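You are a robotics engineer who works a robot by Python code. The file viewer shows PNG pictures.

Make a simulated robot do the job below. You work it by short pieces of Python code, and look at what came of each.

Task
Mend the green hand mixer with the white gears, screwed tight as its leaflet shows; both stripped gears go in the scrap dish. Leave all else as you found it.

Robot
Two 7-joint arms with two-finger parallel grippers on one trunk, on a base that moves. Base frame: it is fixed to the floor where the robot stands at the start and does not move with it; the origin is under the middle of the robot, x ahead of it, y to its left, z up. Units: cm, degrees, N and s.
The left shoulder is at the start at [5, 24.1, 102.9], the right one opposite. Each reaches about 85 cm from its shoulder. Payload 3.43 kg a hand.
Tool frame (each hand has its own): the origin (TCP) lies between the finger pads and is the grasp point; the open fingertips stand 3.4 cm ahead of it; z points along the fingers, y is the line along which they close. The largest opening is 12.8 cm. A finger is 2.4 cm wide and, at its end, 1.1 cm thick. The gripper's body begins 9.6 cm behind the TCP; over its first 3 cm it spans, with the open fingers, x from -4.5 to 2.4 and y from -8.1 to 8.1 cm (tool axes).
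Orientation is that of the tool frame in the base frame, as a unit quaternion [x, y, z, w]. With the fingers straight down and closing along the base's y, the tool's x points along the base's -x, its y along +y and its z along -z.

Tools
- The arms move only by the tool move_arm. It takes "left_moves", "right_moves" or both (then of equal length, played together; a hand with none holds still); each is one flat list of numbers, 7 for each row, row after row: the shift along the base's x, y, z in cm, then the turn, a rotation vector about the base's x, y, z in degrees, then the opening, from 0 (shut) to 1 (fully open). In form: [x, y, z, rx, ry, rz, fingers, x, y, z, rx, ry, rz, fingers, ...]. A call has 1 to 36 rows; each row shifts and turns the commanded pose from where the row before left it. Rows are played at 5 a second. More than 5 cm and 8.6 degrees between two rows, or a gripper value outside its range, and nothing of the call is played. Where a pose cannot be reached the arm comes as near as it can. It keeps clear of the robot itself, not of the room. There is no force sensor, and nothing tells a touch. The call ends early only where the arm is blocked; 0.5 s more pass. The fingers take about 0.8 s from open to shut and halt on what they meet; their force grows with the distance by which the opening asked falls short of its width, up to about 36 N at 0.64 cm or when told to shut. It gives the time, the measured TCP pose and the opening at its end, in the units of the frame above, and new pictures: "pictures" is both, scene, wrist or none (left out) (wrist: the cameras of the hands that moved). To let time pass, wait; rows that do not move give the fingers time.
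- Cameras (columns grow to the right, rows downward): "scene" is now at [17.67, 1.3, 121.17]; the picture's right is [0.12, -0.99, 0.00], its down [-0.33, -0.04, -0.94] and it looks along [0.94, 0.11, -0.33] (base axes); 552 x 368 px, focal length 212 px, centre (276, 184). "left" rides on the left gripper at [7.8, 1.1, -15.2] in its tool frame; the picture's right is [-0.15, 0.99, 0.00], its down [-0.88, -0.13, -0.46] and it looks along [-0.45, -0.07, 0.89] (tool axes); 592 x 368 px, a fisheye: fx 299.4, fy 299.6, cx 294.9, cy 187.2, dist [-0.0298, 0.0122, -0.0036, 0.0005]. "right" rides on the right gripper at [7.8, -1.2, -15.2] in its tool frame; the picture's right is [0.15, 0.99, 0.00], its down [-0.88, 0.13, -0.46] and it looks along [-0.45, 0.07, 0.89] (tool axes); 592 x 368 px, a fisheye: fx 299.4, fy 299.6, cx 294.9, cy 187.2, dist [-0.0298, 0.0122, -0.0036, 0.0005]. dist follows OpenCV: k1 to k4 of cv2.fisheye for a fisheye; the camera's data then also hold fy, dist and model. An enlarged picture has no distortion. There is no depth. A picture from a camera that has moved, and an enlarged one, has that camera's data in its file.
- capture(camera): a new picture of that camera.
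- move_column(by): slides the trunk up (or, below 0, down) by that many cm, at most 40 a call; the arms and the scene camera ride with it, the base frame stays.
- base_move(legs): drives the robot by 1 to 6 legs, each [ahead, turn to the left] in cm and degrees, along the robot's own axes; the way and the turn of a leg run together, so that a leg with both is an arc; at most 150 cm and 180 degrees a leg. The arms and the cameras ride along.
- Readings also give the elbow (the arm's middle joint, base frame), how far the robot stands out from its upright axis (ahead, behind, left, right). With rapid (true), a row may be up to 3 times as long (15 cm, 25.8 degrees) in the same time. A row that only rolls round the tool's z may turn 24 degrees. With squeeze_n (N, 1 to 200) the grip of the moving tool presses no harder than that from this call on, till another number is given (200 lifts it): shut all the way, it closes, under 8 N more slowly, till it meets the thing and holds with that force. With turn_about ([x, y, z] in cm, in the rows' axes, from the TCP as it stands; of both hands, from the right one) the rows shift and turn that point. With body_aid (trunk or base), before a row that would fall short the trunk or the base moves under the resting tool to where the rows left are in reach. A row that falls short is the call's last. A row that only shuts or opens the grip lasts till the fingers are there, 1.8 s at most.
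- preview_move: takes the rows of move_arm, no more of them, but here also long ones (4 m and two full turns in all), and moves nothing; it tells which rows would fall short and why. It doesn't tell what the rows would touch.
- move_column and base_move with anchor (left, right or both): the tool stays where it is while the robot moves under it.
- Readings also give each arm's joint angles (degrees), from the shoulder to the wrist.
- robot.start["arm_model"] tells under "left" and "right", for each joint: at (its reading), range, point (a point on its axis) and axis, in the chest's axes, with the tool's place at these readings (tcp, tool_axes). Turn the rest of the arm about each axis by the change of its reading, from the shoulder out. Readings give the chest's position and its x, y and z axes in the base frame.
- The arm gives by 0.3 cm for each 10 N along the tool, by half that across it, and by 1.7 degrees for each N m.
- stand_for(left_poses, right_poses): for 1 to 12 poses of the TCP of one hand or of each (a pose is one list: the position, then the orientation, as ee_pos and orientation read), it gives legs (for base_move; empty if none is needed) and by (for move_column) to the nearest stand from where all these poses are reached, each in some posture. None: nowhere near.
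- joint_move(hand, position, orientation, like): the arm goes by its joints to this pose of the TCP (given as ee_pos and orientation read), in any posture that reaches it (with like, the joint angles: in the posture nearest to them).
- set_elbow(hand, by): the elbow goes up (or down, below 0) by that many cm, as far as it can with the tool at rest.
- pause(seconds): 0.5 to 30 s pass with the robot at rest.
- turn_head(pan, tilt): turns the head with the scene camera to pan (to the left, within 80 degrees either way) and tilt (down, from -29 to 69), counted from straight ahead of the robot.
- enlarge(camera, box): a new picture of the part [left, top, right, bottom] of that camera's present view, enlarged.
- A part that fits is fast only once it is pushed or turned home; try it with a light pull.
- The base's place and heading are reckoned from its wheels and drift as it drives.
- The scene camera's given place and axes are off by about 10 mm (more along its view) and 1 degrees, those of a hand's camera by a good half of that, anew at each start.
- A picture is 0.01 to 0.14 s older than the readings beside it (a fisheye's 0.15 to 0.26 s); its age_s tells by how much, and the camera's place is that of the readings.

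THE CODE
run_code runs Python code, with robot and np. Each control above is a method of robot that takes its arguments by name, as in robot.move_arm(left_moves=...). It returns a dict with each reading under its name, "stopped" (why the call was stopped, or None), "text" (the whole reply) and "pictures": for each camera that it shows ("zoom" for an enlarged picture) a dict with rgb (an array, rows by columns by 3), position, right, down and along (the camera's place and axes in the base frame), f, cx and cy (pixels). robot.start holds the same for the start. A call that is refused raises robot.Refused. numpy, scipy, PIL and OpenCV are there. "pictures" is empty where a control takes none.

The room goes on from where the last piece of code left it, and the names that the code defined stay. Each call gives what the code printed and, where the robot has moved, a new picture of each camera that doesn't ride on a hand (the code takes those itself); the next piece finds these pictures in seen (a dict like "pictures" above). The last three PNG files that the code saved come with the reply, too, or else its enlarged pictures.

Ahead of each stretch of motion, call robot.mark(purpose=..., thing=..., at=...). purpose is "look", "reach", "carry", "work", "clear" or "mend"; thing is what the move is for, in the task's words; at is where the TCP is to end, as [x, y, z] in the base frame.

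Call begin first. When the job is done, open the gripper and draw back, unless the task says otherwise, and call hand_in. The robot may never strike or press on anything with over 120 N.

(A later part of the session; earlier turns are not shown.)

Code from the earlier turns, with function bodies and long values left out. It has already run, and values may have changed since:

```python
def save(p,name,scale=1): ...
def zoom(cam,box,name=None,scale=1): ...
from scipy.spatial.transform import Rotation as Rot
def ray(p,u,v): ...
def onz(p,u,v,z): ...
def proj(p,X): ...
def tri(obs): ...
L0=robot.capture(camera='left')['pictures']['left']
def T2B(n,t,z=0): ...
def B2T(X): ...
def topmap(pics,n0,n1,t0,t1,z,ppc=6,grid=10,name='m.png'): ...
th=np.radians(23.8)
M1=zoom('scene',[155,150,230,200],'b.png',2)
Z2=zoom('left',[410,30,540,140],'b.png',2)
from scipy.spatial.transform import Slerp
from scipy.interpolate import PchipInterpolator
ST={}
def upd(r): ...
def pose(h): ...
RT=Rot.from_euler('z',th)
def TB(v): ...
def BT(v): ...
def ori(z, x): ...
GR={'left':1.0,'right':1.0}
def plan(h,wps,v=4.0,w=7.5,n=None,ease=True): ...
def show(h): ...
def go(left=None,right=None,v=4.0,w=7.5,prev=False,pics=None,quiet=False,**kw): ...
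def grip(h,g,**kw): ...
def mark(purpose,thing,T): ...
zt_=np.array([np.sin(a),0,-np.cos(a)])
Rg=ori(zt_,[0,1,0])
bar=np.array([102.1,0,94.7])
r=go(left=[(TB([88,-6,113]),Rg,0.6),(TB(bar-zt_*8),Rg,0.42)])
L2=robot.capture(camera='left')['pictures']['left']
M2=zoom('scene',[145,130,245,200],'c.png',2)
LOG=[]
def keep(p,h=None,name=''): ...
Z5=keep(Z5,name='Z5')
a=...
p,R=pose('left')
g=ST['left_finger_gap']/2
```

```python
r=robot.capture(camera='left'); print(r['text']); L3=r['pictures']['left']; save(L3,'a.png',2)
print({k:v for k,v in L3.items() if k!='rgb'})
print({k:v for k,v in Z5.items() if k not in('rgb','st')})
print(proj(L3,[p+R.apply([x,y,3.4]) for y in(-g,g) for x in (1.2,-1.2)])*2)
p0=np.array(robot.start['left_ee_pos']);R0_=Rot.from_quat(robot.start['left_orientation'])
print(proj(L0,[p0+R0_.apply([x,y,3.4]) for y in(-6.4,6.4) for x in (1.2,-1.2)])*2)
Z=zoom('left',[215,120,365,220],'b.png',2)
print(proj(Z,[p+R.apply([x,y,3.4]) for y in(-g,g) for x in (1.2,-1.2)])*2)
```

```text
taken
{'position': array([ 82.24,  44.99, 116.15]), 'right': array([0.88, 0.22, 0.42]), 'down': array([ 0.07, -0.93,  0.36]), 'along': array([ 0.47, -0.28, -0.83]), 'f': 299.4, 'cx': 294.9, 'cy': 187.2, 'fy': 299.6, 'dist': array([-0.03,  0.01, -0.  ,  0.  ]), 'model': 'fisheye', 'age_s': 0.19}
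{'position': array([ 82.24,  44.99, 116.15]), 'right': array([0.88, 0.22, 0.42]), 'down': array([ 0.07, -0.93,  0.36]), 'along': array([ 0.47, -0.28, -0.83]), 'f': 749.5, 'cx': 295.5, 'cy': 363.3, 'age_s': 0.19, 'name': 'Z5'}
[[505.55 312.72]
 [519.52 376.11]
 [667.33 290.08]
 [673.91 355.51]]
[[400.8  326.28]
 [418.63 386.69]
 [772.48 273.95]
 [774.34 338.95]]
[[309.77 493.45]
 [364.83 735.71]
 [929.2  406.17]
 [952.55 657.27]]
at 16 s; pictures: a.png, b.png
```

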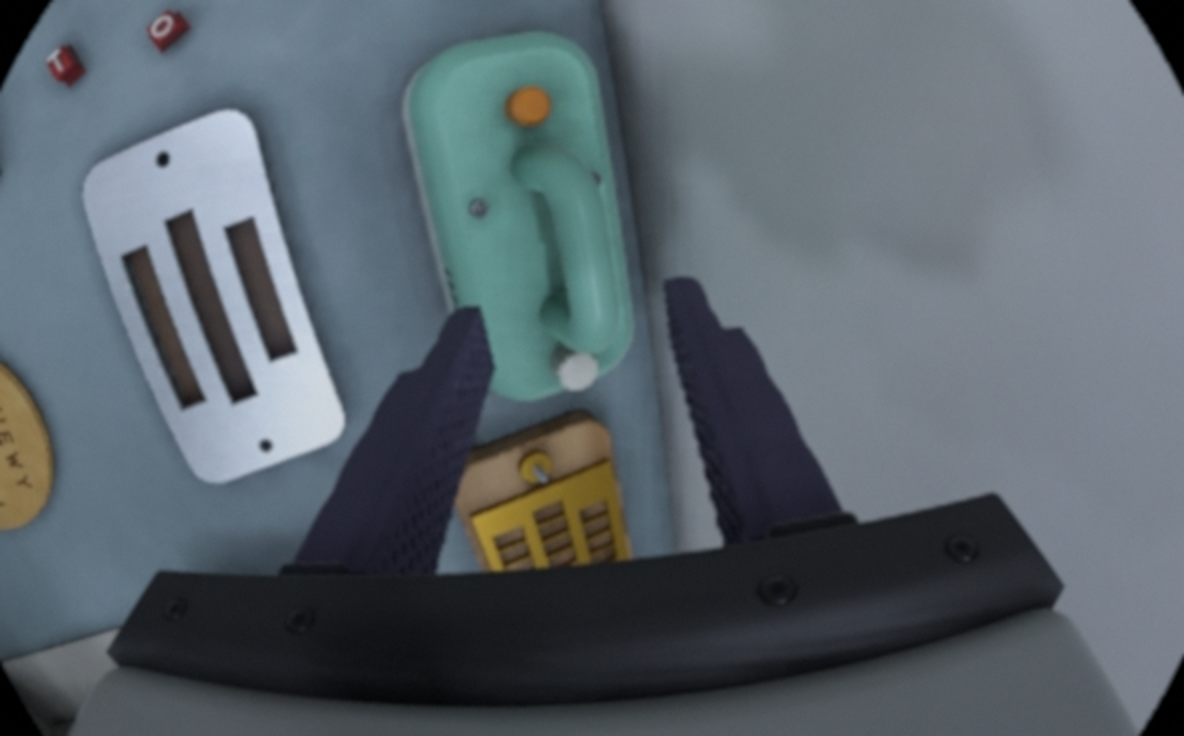

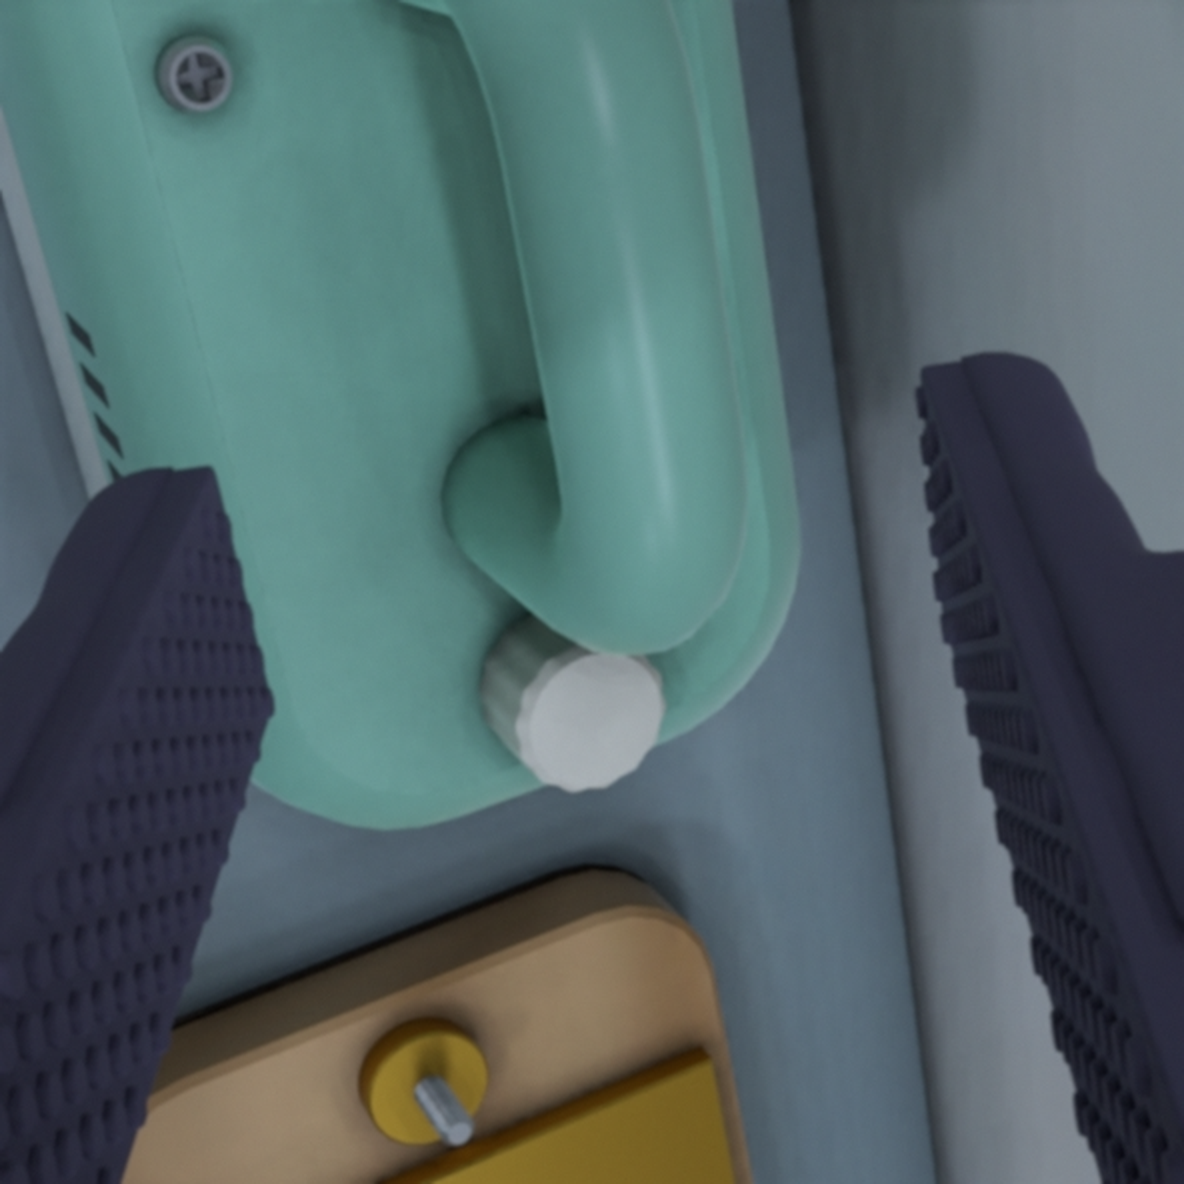

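```python
bar=np.array([102.5,0.3,94.4])
r=go(left=[(TB(bar-zt_*1.1),Rg,0.33)],v=2.5)
grip('left',0.0)
show('left'); HOME=dict(pos=pose('left')[0],R=pose('left')[1],base=ST['robot x, y, heading'])
Z=keep(zoom('left',[190,60,400,270],'b.png',2),name='grasp mixer')
M3=keep(zoom('scene',[145,130,245,200],'c.png',2))
```

```text
left T [101.95   0.04  95.47] z [ 0.42 -0.   -0.91] x [-0.  1. -0.] gap 4.16 q [-54.7, 110.2, 21.9, 60.3, 103.6, -46.0, -54.5] elb [ 66.13  11.23 127.2 ]
left gap 1.79 None
left T [102.04   0.13  95.54] z [ 0.42  0.   -0.91] x [-0.  1. -0.] gap 1.79 q [-54.6, 110.1, 21.9, 60.3, 103.5, -45.9, -54.5] elb [ 66.13  11.23 127.2 ]
at 19 s; pictures: scene, b.png, c.png
```

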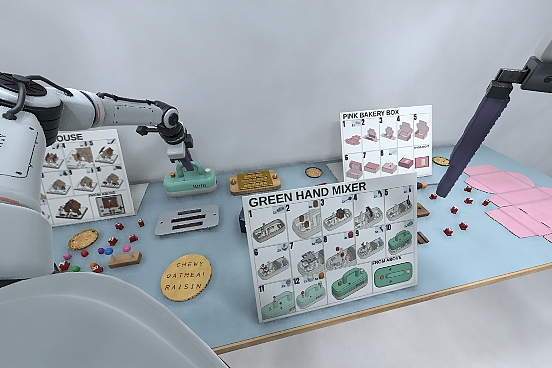

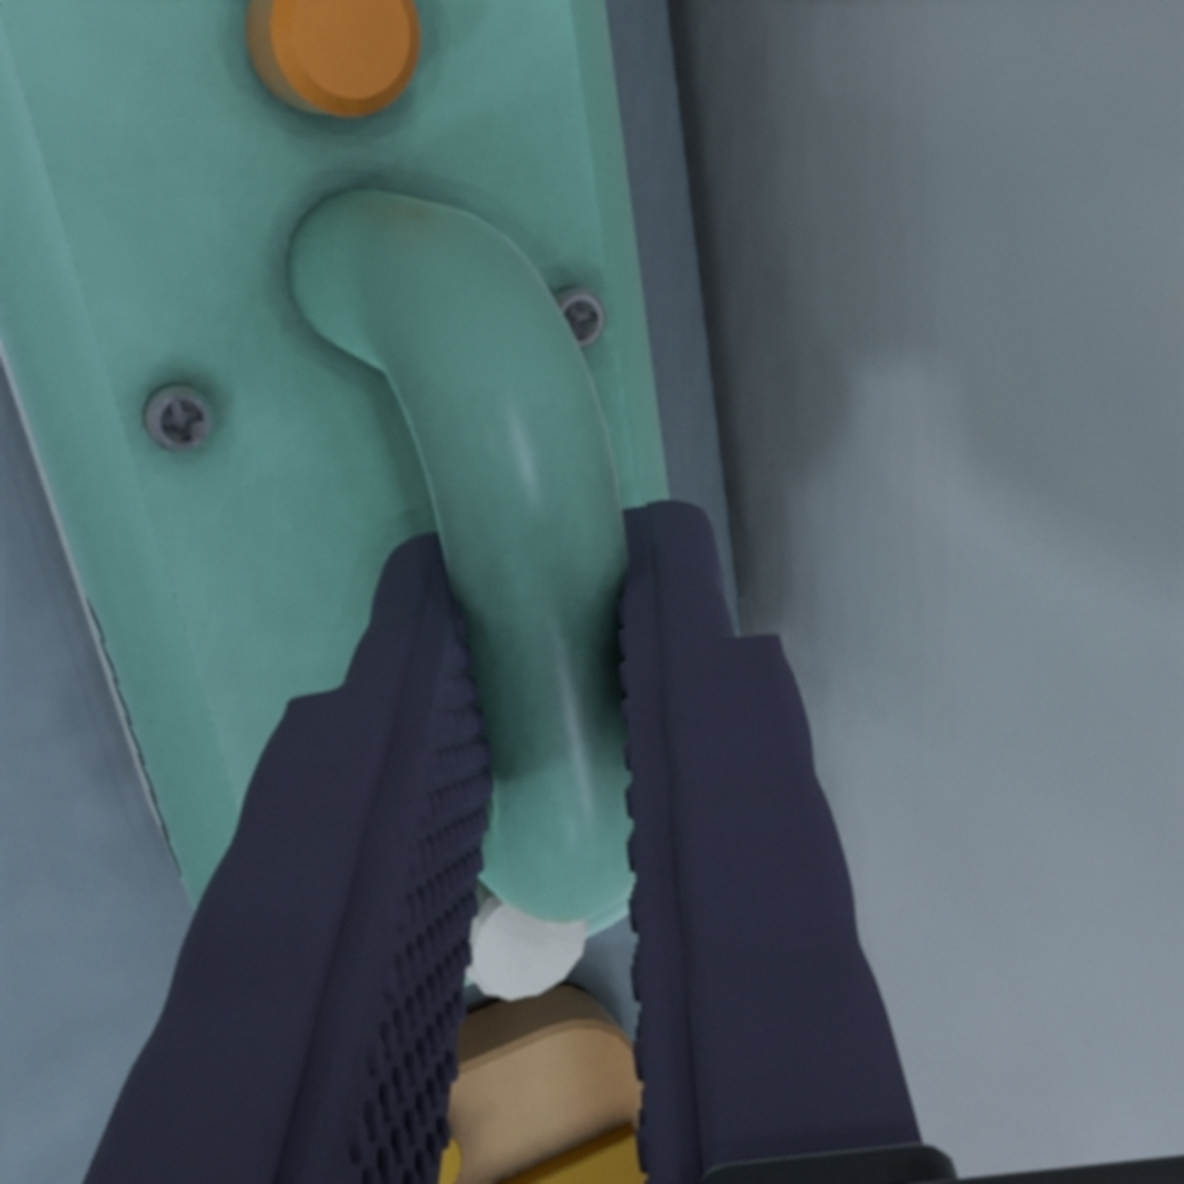

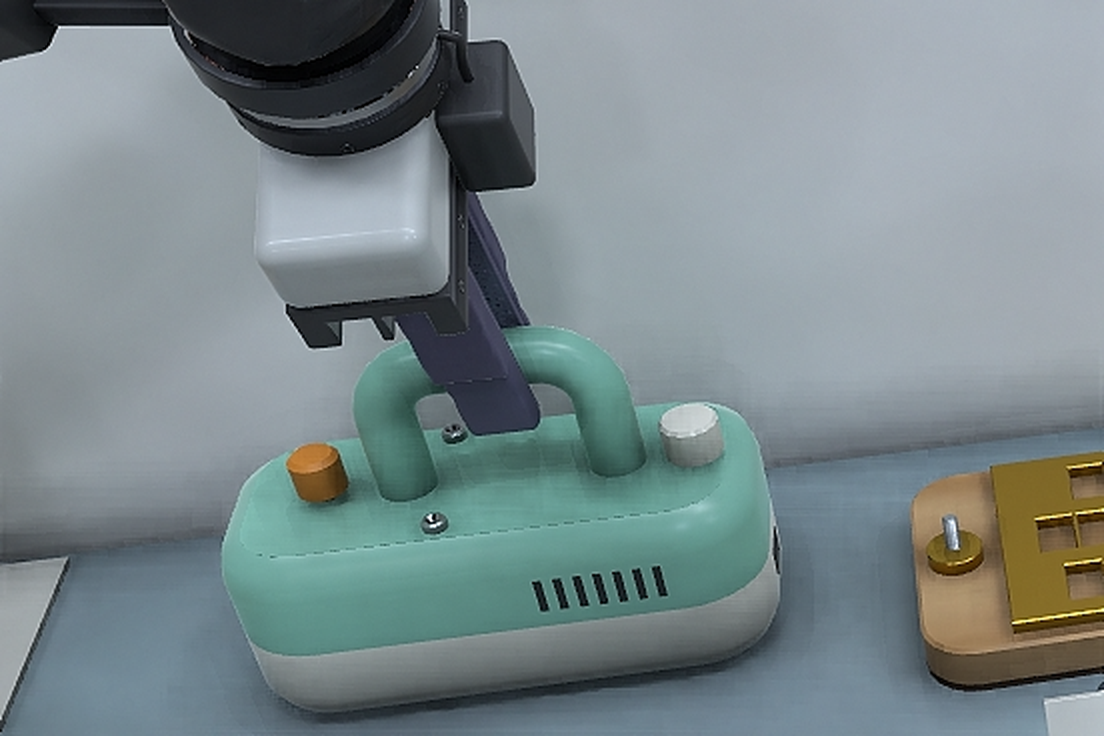

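```python
Rc=Rot.from_euler('z',-49,degrees=True)*Rg
wps=[(TB([101.5,0.1,99.5]),Rg,0,2.5),(TB([88,-6,119]),Rot.from_euler('z',-18,degrees=True)*Rg,0),(TB([66,-29,127]),Rc,0)]
r=go(left=wps,prev=True)
if 'every row is in reach' in r['text']:
    mark('carry','the green hand mixer',[66,-29,127])
    r=go(left=wps,v=3.5)
    Z=keep(zoom('left',[190,60,400,270],'b.png',2),name='carry mixer')
```

```text
17 rows every row is in reach
left T [ 65.94 -29.04 126.9 ] z [ 0.28 -0.32 -0.91] x [ 0.75  0.66 -0.  ] gap 1.78 q [-15.5, 134.8, 44.1, 105.3, 120.4, -76.9, -47.0] elb [ 58.56   8.28 144.23]
at 24 s; pictures: scene, b.png
```

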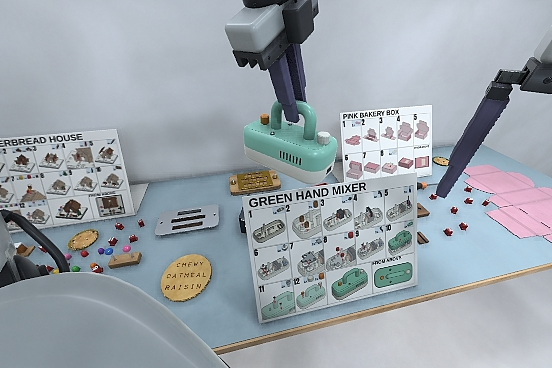

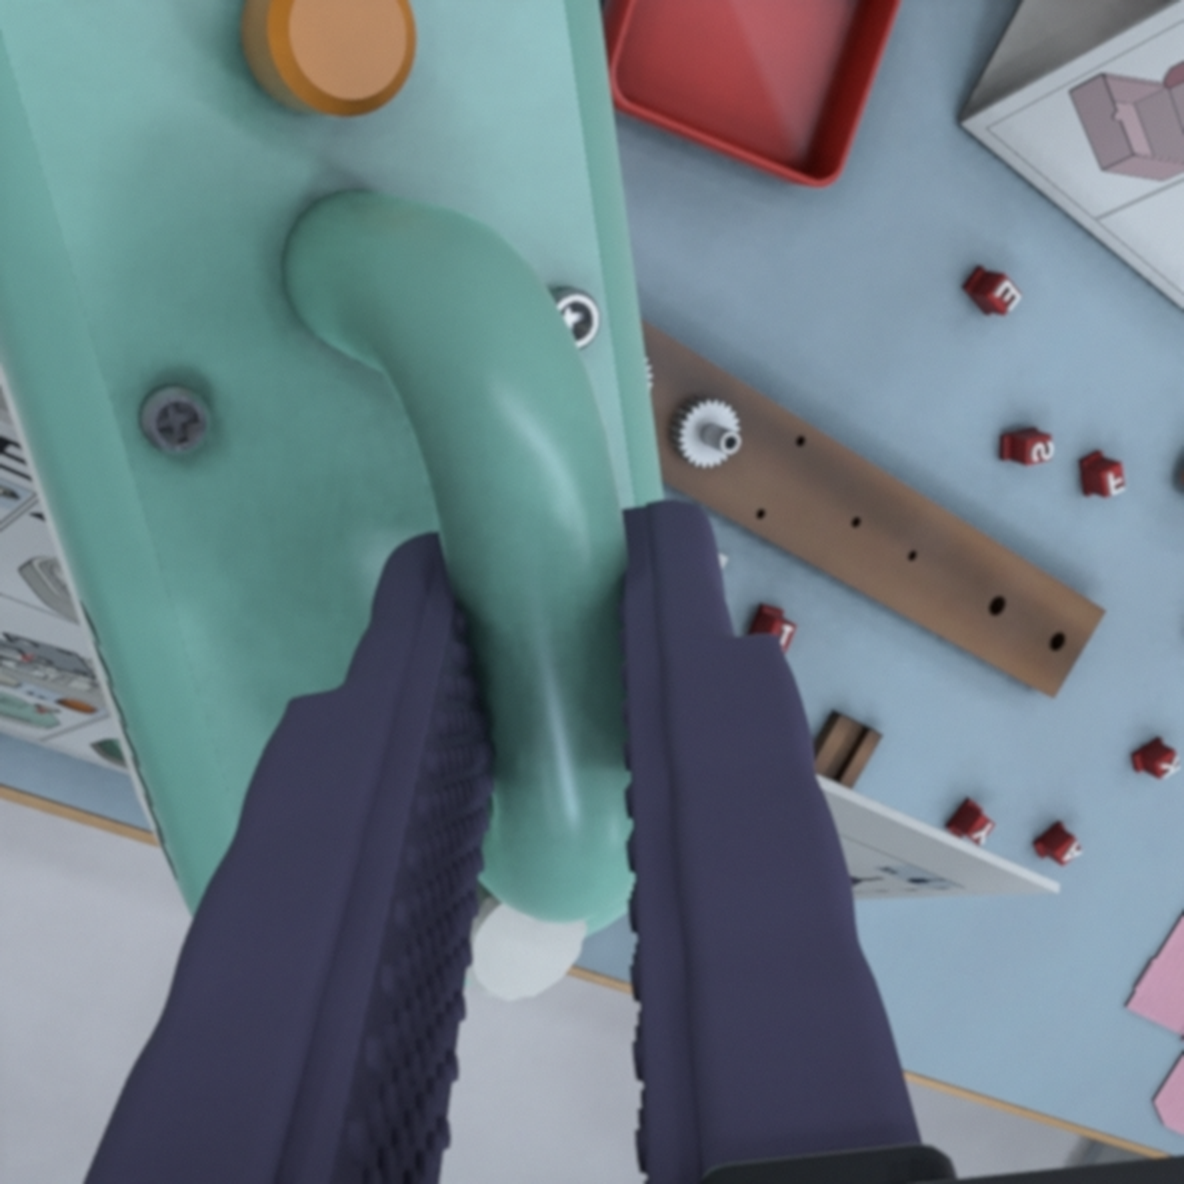

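```python
mark('carry','the green hand mixer',[66,-52,127])
r=upd(robot.base_move(legs=[[4,-41],[60.8,0],[4,90]])); print(r['text'])
print(BT([*ST['robot x, y, heading'][:2],0]))
r=upd(robot.turn_head(pan=-8,tilt=55))
S5=keep(r['pictures']['scene']); save(S5,'a.png',2)
```

```text
time_s: 40.2
left_ee_pos: [81.8, -23.11, 126.98]
left_orientation: [0.543, 0.811, 0.179, 0.119]
left_finger_gap: 1.78
left_joint angles: [-15.4, 134.8, 44.1, 105.3, 120.4, -77.0, -47.1]
left_elbow: [44.02, -18.6, 144.1]
right_ee_pos: [92.05, -53.0, 123.53]
right_orientation: [-0.192, 0.981, 0.0, 0.001]
right_finger_gap: 12.8
right_joint angles: [118.0, 15.7, -83.4, 78.5, -65.2, 108.3, -111.6]
right_elbow: [90.43, -81.4, 136.93]
trunk travel left (down, up): [-39.5, 0.6]
robot x, y, heading: [49.81, -64.77, 22.2]
stands out: [48.9, 28.0, 52.6, 37.0]
chest position: [49.63, -64.89, 122.46]
chest axes: [[0.9264, 0.3766, -0.0007], [-0.3766, 0.9264, -0.0001], [0.0006, 0.0004, 1.0]]
head pan, tilt: [38.1, 37.9]
[ 19.44 -79.36   0.  ]
at 42 s; pictures: scene, a.png
```

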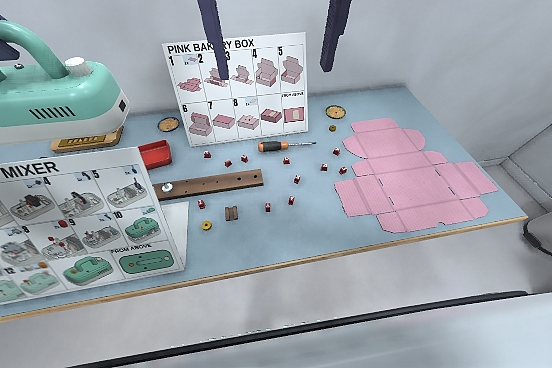

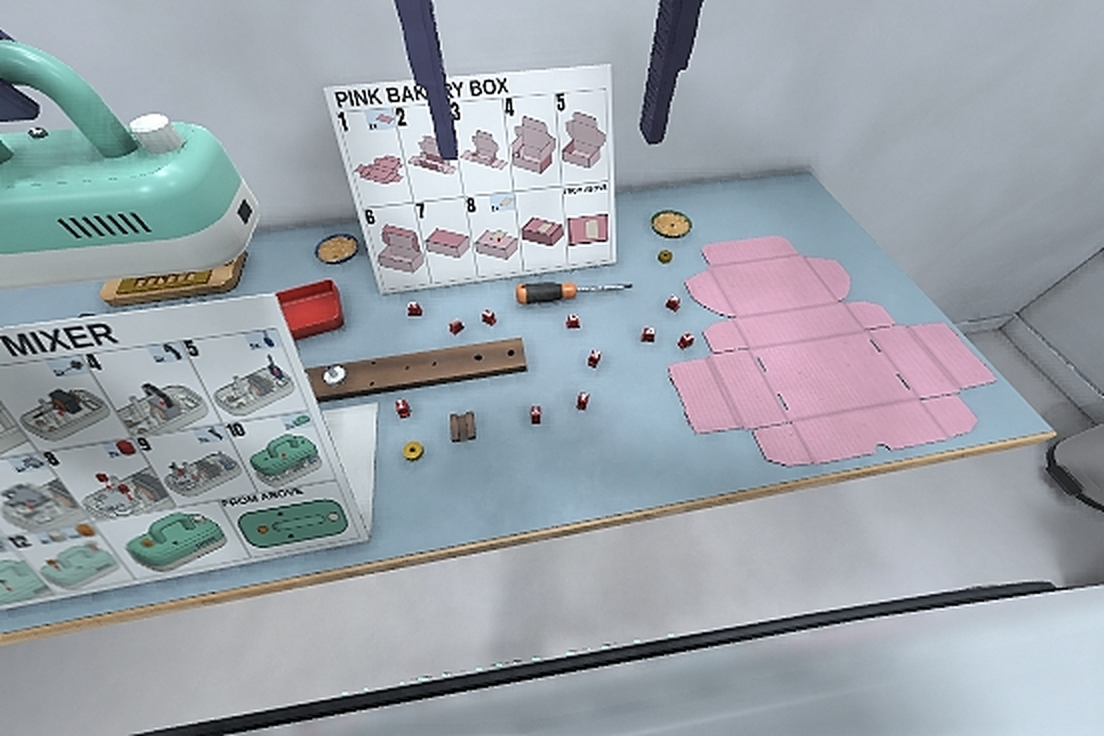

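```python
R1=keep(robot.capture(camera='right')['pictures']['right'])
zs=[keep(zoom('scene',b)) for b in ([120,130,270,230],[230,120,380,220],[150,200,300,300],[260,180,410,280])]
topmap([S5]+zs,42,100,-125,-40,83,ppc=13,grid=5,name='m.png')
D1=keep(zoom('scene',[245,120,335,180],'a.png',2))
save(R1,'b.png',2)
```

```text
at 42 s; pictures: m.png, a.png, b.png
```

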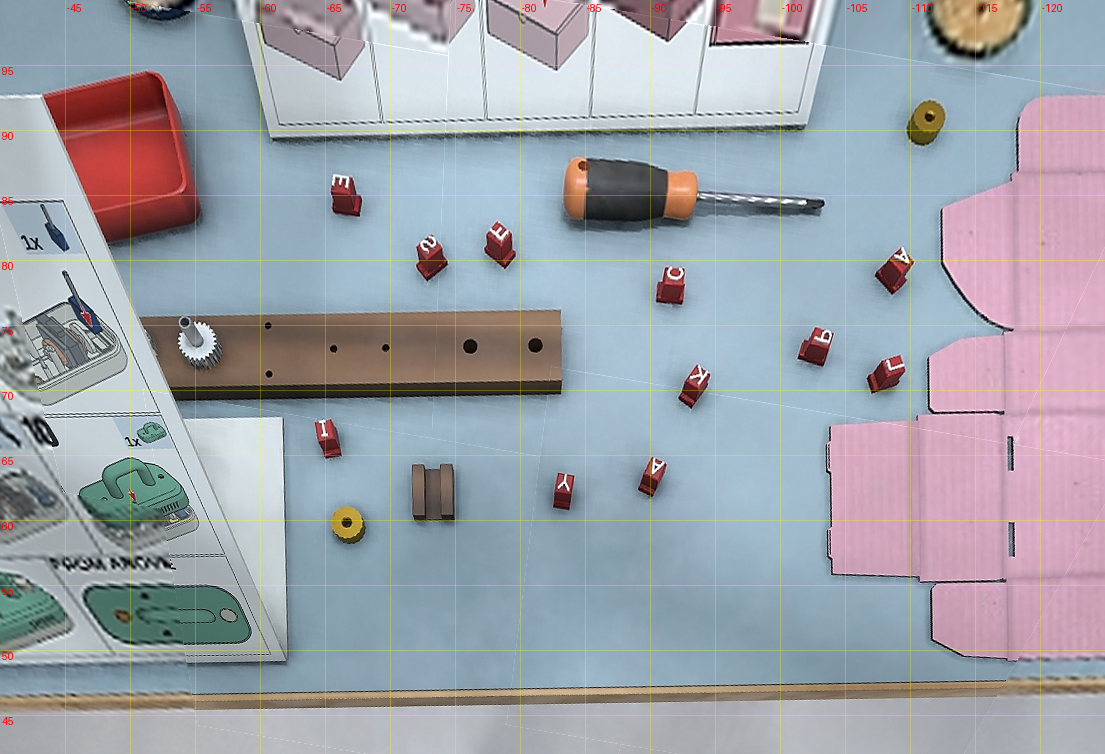

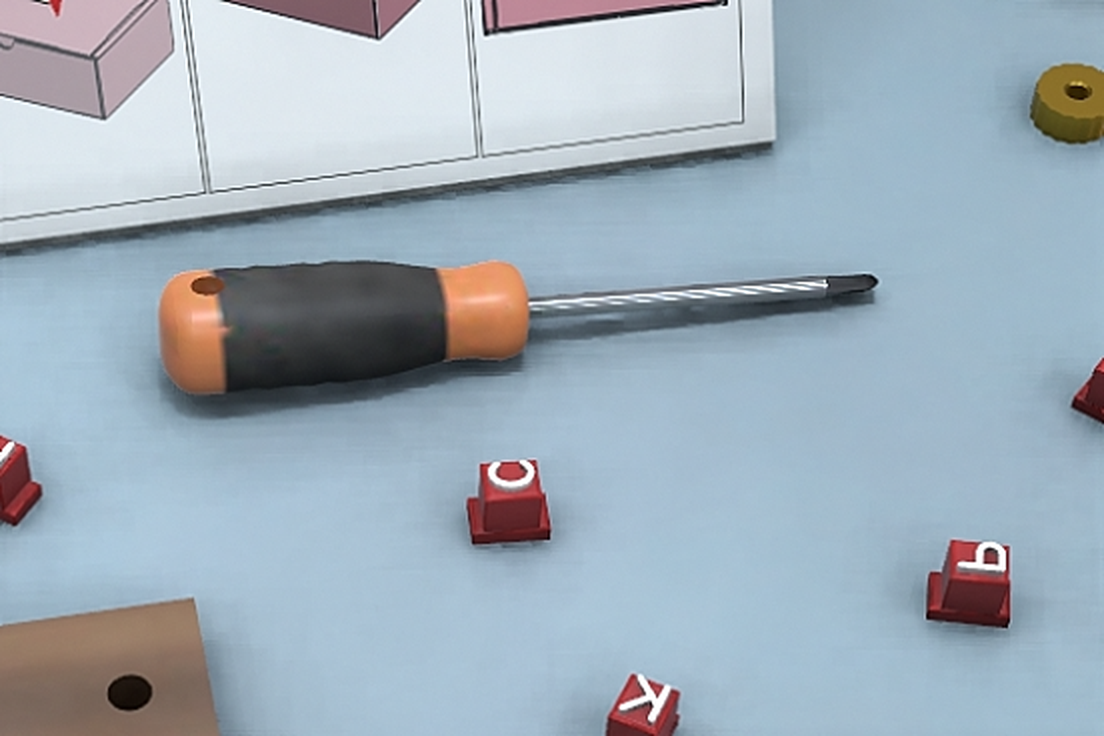

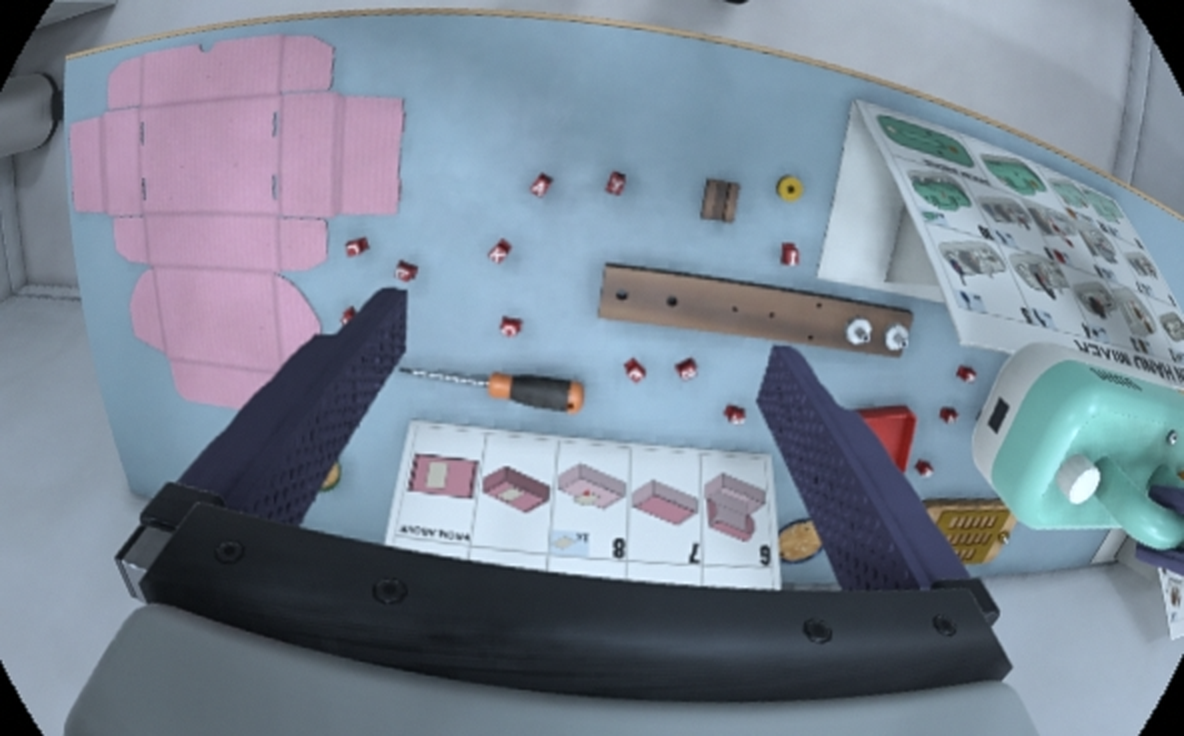

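```python
show('left');show('right')
b=np.radians(24); zh=np.array([0,np.cos(b),-np.sin(b)]); Rh=ori(zh,[0,0,1])
place=np.array([53.0,-96.6,95.5])
wl=[(TB([62,-74,125]),Rg,0),(TB([55,-93,110]),Rg,0),(TB(place+[0,0,3]),Rg,0,2.5)]
wr=[(TB([59,-110,118]),ori([0,0.4,-0.9],[-0.5,0.8,0.3]),1),(TB([53.5,-118,97]),Rh,1)]
go(left=wl,prev=True)
go(right=wr+[(TB([53.5,-103,85.9]),Rh,1)],prev=True)
go(left=wl+[(TB(place),Rg,0)],right=wr,prev=True)
```

```text
left T [ 65.5  -54.1  126.96] z [ 0.42 -0.01 -0.91] x [0.02 1.   0.  ] gap 1.78 q [-15.4, 134.8, 44.1, 105.3, 120.4, -77.0, -47.1] elb [ 32.77 -34.78 144.1 ]
right T [ 62.83 -85.59 123.52] z [ 0. -0. -1.] x [-1.    0.03 -0.  ] gap 12.8 q [118.0, 15.7, -83.4, 78.5, -65.2, 108.3, -111.6] elb [  49.89 -110.97  136.93]
18 rows left hand would fall short: row 5, 6, 7, 8, 9, 10, 11, 12, 13, 14, 15, 17 (row 5: joint 2 at its end (1 is at the shoulder); short by 2.5 cm and 0.0 degrees; no clear posture reaches the last pose from here; it does with the base -10.0 cm ahead and 0.0 to the left; it does with the tool turned by [-6.0, 14.0, 0.0] degrees about the base axes; with body_aid the robot looks for a place from which the rows are in reach)
22 rows every row is in reach
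19 rows left hand would fall short: row 5, 6, 7, 8, 9, 10, 11, 12, 13, 14, 15, 17 (row 5: joint 2 at its end (1 is at the shoulder); short by 2.4 cm and 0.0 degrees; no clear posture reaches the last pose from here; it does with the base -10.0 cm ahead and 0.0 to the left and the trunk moved by -15.0; it does with the tool turned by [-6.0, 14.0, 0.0] degrees about the base axes; with body_aid the robot looks for a place from which the rows are in reach)
at 42 s; pictures: scene
```

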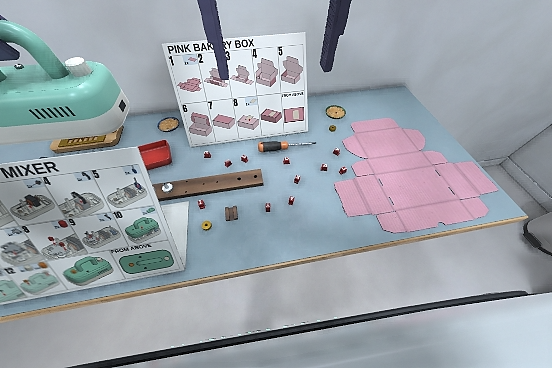

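```python
from scipy.optimize import least_squares
AM=robot.start['arm_model']
def fk(h,q,allp=False):
    m=AM[h]; R=np.eye(3); t=np.zeros(3); pts=[]
    for i in range(7):
        ax=np.array(m['axis'][i]);ax/=np.linalg.norm(ax);pt=np.array(m['point'][i])
        pts.append(R@pt+t)
        Ri=Rot.from_rotvec(ax*np.radians(q[i]-m['at'][i])).as_matrix()
        t=R@(pt-Ri@pt)+t; R=R@Ri
    p=R@np.array(m['tcp'])+t; M=R@np.array(m['tool_axes']).T
    return (p,M,pts) if allp else (p,M)
def chest(): return np.array(ST['chest position']),np.array(ST['chest axes']).T
def stand(n,t,hd,z): return TB([n,t,z]),Rot.from_euler('z',th+np.radians(hd)).as_matrix()
def ik(h,P,R,q0,ch=None,reg=0.004,qref=None):
    c,C=ch or chest(); p=C.T@(np.array(P)-c); M=C.T@R.as_matrix(); rg=np.array(AM[h]['range'])
    qref=np.array(q0 if qref is None else qref,float)
    def f(q):
        a,B=fk(h,q); return np.r_[a-p,Rot.from_matrix(B@M.T).as_rotvec()*30,reg*(q-qref)]
    s=least_squares(f,np.clip(q0,rg[:,0]+2.1,rg[:,1]-2.1),bounds=(rg[:,0]+2,rg[:,1]-2))
    _,_,pts=fk(h,s.x,True)
    return s.x,np.linalg.norm(s.fun[:6]),BT(c+C@pts[3]),BT(c+C@pts[5])
for h in('left','right'):
    p,M=fk(h,ST[h+'_joint angles']);c,C=chest();print(c+C@p,ST[h+'_ee_pos'])
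Rv=lambda x: ori([0,0,-1],x)
keys=[('place',place,Rg),('gearM',[53.5,-89,90],Rv([-1,0,0])),('gearM2',[53.5,-89,90],Rv([0,1,0])),('white',[53.5,-102,93],Rv([0,1,0])),('screw',[51,-93.3,107],Rv([-1,0,0])),('cover',[53,-75,93],Rv([0,1,0])),
 ('newgear',[72,-50,90],Rv([0,-1,0])),('newgear',[72,-50,90],Rv([0,1,0])),('dish',[85,-50,90],ori([0.26,0,-0.97],[0,-1,0])),('hand',[62,-88,112],Rv([-1,0,0]))]
for st in [(19.4,-79.4,-1.6,122.4),(19.4,-79.4,-1.6,112),(22,-79.4,-15,122.4)]:
    print(st)
    for n,P,R in keys:
        q,e,el,wr_=ik('left',TB(P),R,[110,10,85,90,60,-100,20],stand(*st)); q2,e2,el2,_=ik('left',TB(P),R,[110,10,85,90,60,100,20],stand(*st))
        if e2<e-0.01:q,e,el=q2,e2,el2
        print(' ',n,np.round(q),round(e,2),el)
```

```text
[ 81.81 -23.14 127.  ] [81.76, -23.07, 126.96]
[ 92.04 -53.02 123.49] [92.03, -52.96, 123.52]
(19.4, -79.4, -1.6, 122.4)
  place [  61.  -20.  -82.   92.   36. -113.    8.] 0.01 [ 49.72 -68.45 108.72]
  gearM [  50.   -6.  -67.   93.   47. -113.   83.] 0.01 [ 48.72 -61.24 103.12]
  gearM2 [  50.   -6.  -67.   93.   47. -113.   -7.] 0.0 [ 48.72 -61.23 103.12]
  white [ 79. -21. -90.  69.  78. -88.   2.] 2.19 [ 52.37 -69.17 116.86]
  screw [  82.  -14.  -68.   88.   81. -113.  101.] 0.01 [ 54.21 -65.69 119.15]
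  cover [  54.   20.  -66.  119.   63. -113.   -3.] 0.0 [ 49.91 -47.15 105.69]
  newgear [  47.  -18.   37.   84.  -41. -113.   56.] 0.01 [ 47.79 -64.5  103.26]
  newgear [  42.   30.  -24.   84.   41. -113.  -70.] 0.0 [ 45.1  -41.4  103.25]
  dish [ 55.  -8.  32.  59. -26. -92.  70.] 0.01 [ 51.21 -59.66 106.17]
  hand [  92.   -5.  -66.   74.   85. -113.   81.] 0.01 [ 55.58 -61.01 124.02]
(19.4, -79.4, -1.6, 112)
  place [  84.  -21.  -78.   92.   60. -113.   15.] 0.01 [ 52.83 -69.14 109.53]
  gearM [  71.   -6.  -69.   95.   71. -113.   95.] 0.01 [ 54.08 -61.09 102.46]
  gearM2 [  71.   -6.  -69.   95.   71. -113.    5.] 0.0 [ 54.08 -61.08 102.46]
  white [ 98. -21. -90.  70.  98. -88.   2.] 2.18 [ 52.61 -69.17 116.17]
  screw [ 101.  -15.  -65.   79.   97. -113.   99.] 0.01 [ 53.57 -65.85 118.63]
  cover [  75.   20.  -66.  119.   86. -113.    7.] 0.0 [ 54.22 -47.29 105.  ]
  newgear [  69.  -21.   53.   77.  -63. -113.   47.] 3.01 [ 52.76 -65.82 102.51]
  newgear [  63.   42.  -45.   86.   67. -113.  -57.] 0.01 [ 47.62 -36.26 102.58]
  dish [  63.   -6.   26.   63.  -24. -105.   71.] 0.0 [ 53.34 -58.69  99.56]
  hand [ 111.   -7.  -72.   61.  102. -113.   75.] 0.01 [ 53.19 -61.93 123.48]
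(22, -79.4, -15, 122.4)
  place [  71.   -9.  -88.  104.   51. -113.   30.] 0.01 [ 58.99 -71.48 112.66]
  gearM [  50.    8.  -69.  109.   54. -113.  100.] 0.01 [ 57.   -61.11 102.95]
  gearM2 [  50.    8.  -69.  109.   54. -113.   10.] 0.0 [ 57.   -61.1  102.95]
  white [  55.  -16.  -64.   80.   46. -113.    4.] 0.0 [ 53.83 -73.82 106.14]
  screw [  82.   -1.  -68.  103.   87. -113.  118.] 0.01 [ 62.1  -67.9  118.96]
  cover [  49.   34.  -63.  135.   66. -113.   12.] 0.01 [ 57.19 -47.33 105.62]
  newgear [  48.  -18.   56.  104.  -52. -113.   39.] 0.0 [ 53.2  -70.92 103.  ]
  newgear [  17.   48.   -5.  104.   52. -113.  -60.] 0.0 [ 46.83 -37.42 102.99]
  dish [  47.   -7.   47.   86.  -31. -101.   57.] 0.0 [ 55.38 -65.57 102.39]
  hand [  91.   13.  -67.   95.   93. -113.   98.] 0.01 [ 63.95 -60.44 123.76]
at 42 s; pictures: none, as the robot has not moved
```

```python
def segd(a,b,P):
    d=b-a; s=np.clip((P-a)@d/(d@d),0,1); return np.linalg.norm(P-a-s[:,None]*d,axis=1).min()
LEAF=np.array([[48.5+15*k,t,83+26.7*k] for k in np.linspace(0,1,12) for t in np.linspace(-19,-61.5,15)])
def ik_el(h,P,R,q0,ch,psi):
    c,C=ch; p=C.T@(np.array(P)-c); M=C.T@R.as_matrix(); rg=np.array(AM[h]['range'])
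    S=np.array(AM[h]['point'][1]); W=p-M[:,2]*23.6; u=(W-S)/np.linalg.norm(W-S)
    up=np.array([0,0,1.])-u*u[2]; up/=np.linalg.norm(up); sd=np.cross(up,u)*(1 if h=='left' else -1)
    nrm=-np.sin(np.radians(psi))*up+np.cos(np.radians(psi))*sd; dr=np.cos(np.radians(psi))*up+np.sin(np.radians(psi))*sd
    def f(q):
        a,B,pts=fk(h,q,True); e=pts[3]-S; return np.r_[a-p,Rot.from_matrix(B@M.T).as_rotvec()*30,0.2*(e@nrm),min(0,e@dr)]
    s=least_squares(f,np.clip(q0,rg[:,0]+1.1,rg[:,1]-1.1),bounds=(rg[:,0]+1,rg[:,1]-1),max_nfev=40)
    _,_,pts=fk(h,s.x,True); E=BT(c+C@pts[3]);Wr=BT(c+C@pts[5]);Sh=BT(c+C@S)
    return s.x,np.linalg.norm(s.fun[:6]),E,min(segd(Sh,E,LEAF),segd(E,Wr,LEAF))
keysL=[('place',place,Rg),('gearM',[53.5,-89,90],Rv([-1,0,0])),('white',[53.5,-102,93],Rv([0,1,0])),('screw',[51,-93.3,107],Rv([-1,0,0])),('cover',[53,-75,93],Rv([0,1,0])),
 ('newgear',[72,-50,90],Rv([0,-1,0])),('dish',[85,-50,90],ori([0.26,0,-0.97],[0,-1,0])),('hand',[62,-88,112],Rv([-1,0,0]))]
for st in [(21,-89,-4,122.4)]:
    for n,P,R in keysL:
        for psi in (0,30,55):
            q,e,el,cl=ik_el('left',TB(P),R,[110,10,-85,80,90,-100,20],stand(*st),psi)
            print(' ',n,psi,np.round(q),round(e,2),el,round(cl,1))
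def PQ(P,R): return [*map(float,TB(P)),*map(float,R.as_quat())]
r=robot.stand_for(left_poses=[PQ(P,R) for n,P,R in keysL],right_poses=[PQ([84,-92.3,87.3],ori([0.3,0.08,-0.95],[0,1,0])),PQ([53.5,-103,85.9],Rh)]); print(r['text'])
```

```text
place 0 [ 137.  -22. -124.  118.   93.  -44.   45.] 0.54 [ 46.59 -79.79 142.31] 36.3
  place 30 [ 133.  -21. -122.  117.   90.  -50.   46.] 0.0 [ 48.4  -79.25 140.84] 35.3
  place 55 [ 113.  -11. -114.  117.   79.  -71.   43.] 0.0 [ 55.05 -74.72 133.64] 28.1
  gearM 0 [ 81.  16. -99. 114.  78. -84. 103.] 0.81 [ 57.99 -60.59 117.59] 9.6
  gearM 30 [ 124.   -7. -139.  115.  115.  -32.   96.] 0.0 [ 53.34 -72.14 138.48] 26.9
  gearM 55 [ 109.    7. -125.  115.   96.  -53.  104.] 0.0 [ 57.37 -65.16 131.5 ] 21.0
  white 0 [ 85.  -7. -96.  90.  85. -86.  12.] 0.78 [ 57.51 -73.34 119.33] 16.4
  white 30 [ 124.  -22. -130.   92.  134.  -45.   -3.] 0.02 [ 50.87 -79.97 136.92] 33.1
  white 55 [ 109.  -13. -117.   92.  110.  -60.    9.] 0.0 [ 55.59 -75.75 131.09] 26.6
  screw 0 [ 157.   -9. -130.  112.  163.  -47.   65.] 0.24 [ 40.4  -72.74 149.73] 37.7
  screw 30 [ 145.   -1. -121.  112.  143.  -54.   82.] 0.0 [ 46.19 -68.64 147.1 ] 36.6
  screw 55 [ 126.    8. -106.  112.  121.  -69.   98.] 0.0 [ 53.11 -64.9  140.21] 31.1
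  cover 0 [ 82.  46. -95. 133.  79. -87.   2.] 0.86 [ 51.9  -46.15 119.03] 13.6
  cover 30 [ 130.   23. -146.  133.   97.  -40.    3.] 0.43 [ 51.83 -56.07 139.6 ] 18.6
  cover 55 [ 120.   34. -136.  134.   91.  -53.    3.] 0.0 [ 52.37 -50.88 134.54] 17.3
  newgear 0 [ 72.  62. -81.  83.  83. -83. 114.] 0.78 [ 45.04 -39.96 117.77] 5.2
  newgear 30 [ 115.   53. -146.   84.  112.  -58.  111.] 0.36 [ 47.79 -42.59 129.07] 8.1
  newgear 55 [ 114.   55. -144.   85.  109.  -59.  112.] 0.0 [ 47.24 -41.99 128.65] 7.8
  dish 0 [ 76.  49. -84.  59.  81. -68. 105.] 0.75 [ 50.58 -44.91 117.41] 5.7
  dish 30 [ 106.   40. -146.   62.  124.  -44.  101.] 0.13 [ 52.83 -47.76 127.36] 10.3
  dish 55 [ 101.   45. -133.   62.  112.  -49.  104.] 0.0 [ 51.89 -46.08 125.41] 9.4
  hand 0 [ 153.   -3. -143.   98.  163.  -60.   47.] 0.24 [ 43.14 -68.96 149.08] 37.0
  hand 30 [ 145.    6. -133.   97.  148.  -64.   59.] 0.0 [ 46.59 -64.86 147.03] 35.8
  hand 55 [ 129.   16. -113.   97.  127.  -77.   73.] 0.0 [ 52.   -60.18 141.01] 31.6
legs: [[7.5, 0.0], [0.0, -15.0]]
by: -10.0
at 42 s; pictures: scene
```

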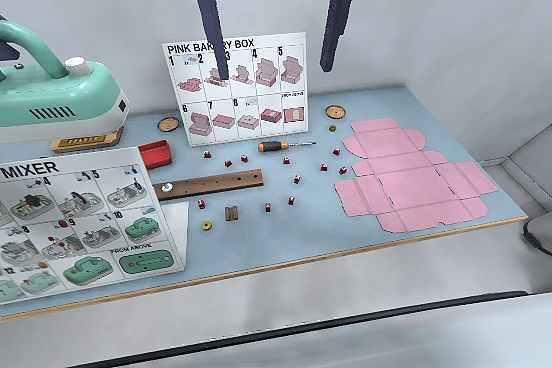

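```python
keysR=[('driver',[84,-92.3,87.3],ori([0.28,0.0,-0.96],[0,1,0])),('hold',[53.5,-103,85.9],Rh),('handover',[62,-90,106],ori([0,1,0],[0,0,1]))]
for st in [(26,-80.3,-14,122.4),(26,-80.3,-14,116)]:
    print(st)
    for n,P,R in keysL:
        for psi in (40,60):
            q,e,el,cl=ik_el('left',TB(P),R,[110,10,-85,80,90,-100,20],stand(*st),psi)
            print(' ',n,psi,np.round(q),round(e,2),el,round(cl,1))
    for n,P,R in keysR:
        for psi in (50,90):
            q,e,el,cl=ik_el('right',TB(P),R,ST['right_joint angles'],stand(*st),psi)
            print(' R',n,psi,np.round(q),round(e,2),el,round(cl,1))
```

```text
(26, -80.3, -14, 122.4)
  place 40 [ 119.  -22. -113.  108.   90.  -70.   51.] 0.37 [ 57.71 -77.07 135.16] 25.8
  place 60 [ 109.  -19. -109.  107.   84.  -80.   51.] 0.0 [ 60.2  -76.44 131.1 ] 23.2
  gearM 40 [ 119.   -9. -130.  115.  106.  -40.  119.] 0.0 [ 61.55 -70.73 136.07] 24.4
  gearM 60 [ 105.    1. -120.  115.   93.  -57.  123.] 0.0 [ 65.62 -66.71 129.72] 19.1
  white 40 [ 114.  -22. -121.   86.  121.  -55.   16.] 0.12 [ 58.74 -77.21 133.04] 24.7
  white 60 [ 105.  -18. -113.   86.  108.  -64.   21.] 0.0 [ 61.36 -75.77 129.01] 21.7
  screw 40 [ 137.   -4. -110.  109.  134.  -60.  105.] 0.0 [ 56.73 -67.18 144.32] 28.4
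  screw 60 [121.   0. -98. 109. 118. -74. 116.] 0.0 [ 62.11 -66.42 138.19] 25.0
  cover 40 [ 128.   13. -139.  141.   89.  -39.   36.] 0.0 [ 62.24 -58.62 140.05] 17.7
  cover 60 [ 114.   26. -126.  141.   84.  -58.   34.] 0.0 [ 65.5  -52.98 132.81] 15.1
  newgear 40 [ 123.   73. -146.  111.   90.  -65.  138.] 0.71 [ 52.99 -32.   126.58] 8.2
  newgear 60 [ 124.   74. -146.  112.   89.  -65.  137.] 0.23 [ 52.31 -31.53 126.2 ] 8.0
  dish 40 [ 117.   61. -146.   95.   90.  -47.  136.] 0.33 [ 57.74 -36.05 128.32] 11.8
  dish 60 [ 116.   62. -144.   95.   88.  -48.  136.] 0.0 [ 57.26 -35.47 127.79] 11.3
  hand 40 [ 140.    9. -121.  102.  139.  -68.   83.] 0.0 [ 57.28 -60.04 145.57] 28.5
  hand 60 [ 126.   15. -105.  102.  123.  -80.   94.] 0.0 [ 62.35 -58.25 139.9 ] 25.6
 R driver 50 [  96.   -6. -131.   58.  -74.   48.  -42.] 0.0 [  55.9  -107.75  124.22] 33.8
 R driver 90 [  79.    2.  -96.   58. -109.   67.  -43.] 0.0 [  54.78 -111.16  116.05] 33.8
 R hold 50 [  85.   55. -139.   96.   -1.   50. -138.] 0.0 [  37.36 -133.25  119.33] 58.9
 R hold 90 [  31.   61.  -64.   96.  -46.   63. -105.] 0.0 [  27.61 -132.58  108.52] 58.9
 R handover 50 [ 104.   35. -142.  102.   40.   60. -145.] 0.0 [  45.8  -127.49  127.18] 52.1
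 R handover 90 [  67.   49.  -90.  102.   -7.   50. -108.] 0.0 [  39.02 -131.3   113.91] 52.1
(26, -80.3, -14, 116)
  place 40 [ 132.  -20. -108.  108.  103.  -68.   44.] 0.0 [ 54.83 -75.26 134.47] 24.1
  place 60 [ 115.  -16. -101.  108.   91.  -84.   46.] 0.0 [ 60.03 -74.55 128.21] 19.8
  gearM 40 [ 127.   -4. -123.  117.  117.  -46.  112.] 0.0 [ 60.22 -67.79 133.81] 21.3
  gearM 60 [ 113.    4. -113.  117.  102.  -62.  119.] 0.0 [ 64.89 -64.73 127.19] 15.8
  white 40 [ 124.  -20. -117.   87.  131.  -58.   11.] 0.0 [ 56.98 -75.99 131.27] 22.4
  white 60 [ 111.  -15. -107.   87.  113.  -70.   19.] 0.0 [ 61.07 -74.49 126.07] 18.4
  screw 40 [ 141.   -1. -105.  104.  140.  -69.  101.] 0.0 [ 55.32 -65.03 139.87] 25.0
  screw 60 [126.   2. -93. 104. 125. -81. 112.] 0.0 [ 60.85 -65.13 134.21] 21.2
  cover 40 [ 140.   19. -133.  142.  111.  -43.   20.] 0.0 [ 58.39 -54.5  137.92] 17.4
  cover 60 [ 123.   30. -118.  142.  101.  -62.   26.] 0.0 [ 63.05 -50.27 130.42] 14.5
  newgear 40 [ 135.   75. -146.  113.   95.  -76.  136.] 0.9 [ 51.34 -31.24 121.33] 6.9
  newgear 60 [ 136.   76. -146.  114.   94.  -76.  136.] 0.44 [ 50.73 -30.82 120.78] 6.6
  dish 40 [ 127.   63. -146.   97.   94.  -56.  132.] 0.46 [ 55.96 -35.09 123.98] 9.7
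  dish 60 [ 128.   64. -146.   98.   93.  -56.  132.] 0.08 [ 55.56 -34.68 123.74] 9.4
  hand 40 [ 145.   10. -117.   96.  144.  -77.   80.] 0.0 [ 55.48 -59.11 140.71] 25.2
  hand 60 [ 131.   15. -101.   96.  129.  -87.   91.] 0.0 [ 60.75 -57.97 135.64] 21.8
 R driver 50 [ 103.   -4. -128.   63.  -71.   53.  -43.] 0.0 [  55.27 -108.76  121.94] 33.8
 R driver 90 [  84.    3.  -93.   63. -105.   73.  -42.] 0.0 [  55.06 -112.21  112.92] 33.8
 R hold 50 [ 101.   58. -146.  105.   -2.   50. -132.] 0.04 [  35.46 -134.12  117.52] 56.8
 R hold 90 [ 35.  67. -63. 105. -44.  62. -98.] 0.0 [  26.73 -134.04  105.36] 56.8
 R handover 50 [ 115.   37. -144.  108.   43.   59. -140.] 0.0 [  43.87 -127.76  125.36] 52.1
 R handover 90 [  75.   52.  -90.  108.   -5.   48. -101.] 0.0 [  38.88 -132.22  110.8 ] 52.1
at 42 s; pictures: none, as the robot has not moved
```

```python
c,C=chest(); qs=np.array(ST['left_joint angles']); p0,M0=fk('left',qs); up_tool=M0.T@np.array([0,0,1.])
def simj(qa,qb,h='left',up=None):
    pa,_=fk(h,qa);pb,_=fk(h,qb); out=[]
    for s in np.linspace(0,1,11):
        p,M,pts=fk(h,qa+(qb-qa)*s,True)
        out.append([*p,segd(pa,pb,p[None]),np.degrees(np.arccos(np.clip((M@up_tool)[2],-1,1)))])
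    return np.array(out)
for tgt in ([45,26,5],[45,10,5],[40,40,5]):
  for psi in (50,70,90):
    q,e,el,cl=ik_el('left',c+C@np.array(tgt,float),Rot.from_matrix(C@M0),[110,10,-85,80,90,-100,20],(c,C),psi)
    o=simj(qs,q); print(tgt,psi,np.round(q),round(e,2),'dev',o[:,3].max().round(1),'zmin',o[:,2].min().round(1),'tilt',o[:,4].max().round(0),'mid',o[5,:3])
```

```text
[45, 26, 5] 50 [ 169.   41. -141.  105.  125.  -74.  -49.] 0.16 dev 17.1 zmin -1.0 tilt 46.0 mid [44.34 34.26 -1.02]
[45, 26, 5] 70 [ 158.   49. -125.  106.  116.  -83.  -43.] 0.0 dev 18.4 zmin -0.9 tilt 40.0 mid [42.92 38.56 -0.82]
[45, 26, 5] 90 [134.  54. -94. 106. 104. -98. -38.] 0.0 dev 19.5 zmin -1.1 tilt 33.0 mid [40.88 42.68 -0.26]
[45, 10, 5] 50 [ 151.   25. -115.  100.  121.  -79.  -26.] 0.0 dev 15.6 zmin 0.8 tilt 53.0 mid [46.1  31.69  0.76]
[45, 10, 5] 70 [134.  29. -94. 100. 108. -93. -20.] 0.0 dev 17.1 zmin -0.7 tilt 47.0 mid [45.02 36.06 -0.69]
[45, 10, 5] 90 [ 118.   27.  -73.  100.   96. -108.  -16.] 0.0 dev 18.1 zmin -2.5 tilt 41.0 mid [43.87 39.02 -2.19]
[40, 40, 5] 50 [ 169.   70. -130.  105.  109.  -98.  -60.] 0.9 dev 10.1 zmin -1.3 tilt 29.0 mid [37.78 46.77 -0.24]
[40, 40, 5] 70 [ 169.   71. -130.  105.  108.  -99.  -60.] 0.58 dev 10.0 zmin -1.2 tilt 29.0 mid [37.52 46.97 -0.13]
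[40, 40, 5] 90 [ 169.   72. -129.  106.  108.  -99.  -60.] 0.19 dev 9.9 zmin -1.1 tilt 28.0 mid [37.22 47.22 -0.01]
at 42 s; pictures: none, as the robot has not moved
```

```python
mark('carry','the green hand mixer',[67,-62,127])
r=upd(robot.base_move(legs=[[0,-70.5],[10.1,0]])); print(r['stopped'],BT([*ST['robot x, y, heading'][:2],0]),ST['robot x, y, heading'][2]-23.8)
c,C=chest(); qs=np.array(ST['left_joint angles']); p0,M0=fk('left',qs)
P=c+C@np.array([44,30,5.5]); R=pose('left')[1]
q,e,el,cl=ik_el('left',P,R,[110,10,-85,80,90,-100,20],(c,C),95); o=simj(qs,q); print(q,e,el,o[:,3].max(),o[:,4].max())
try:
    r=upd(robot.joint_move(hand='left',position=P.tolist(),orientation=R.as_quat().tolist(),like=q.tolist())); print(r['stopped'],r['time_s'])
except robot.Refused as ex: print('refused',ex)
show('left')
Z=keep(zoom('left',[190,60,400,270],'b.png',1),name='carry mixer2')
```

```text
None [ 21.89 -89.     0.  ] -72.3
[ 136.88   59.89  -95.18  105.65  104.31 -100.55  -43.28] 1.1242276889661744e-10 [ 74.97 -90.25 134.86] 17.07226719726654 29.92827553193797
refused it found no way there; nothing moved
left T [  61.28 -124.63  126.98] z [ 0.13 -0.4  -0.91] x [0.95 0.3  0.  ] gap 1.78 q [-15.5, 134.9, 44.1, 105.2, 120.4, -77.0, -47.1] elb [ 68.87 -87.64 143.87]
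at 47 s; pictures: scene, b.png
```

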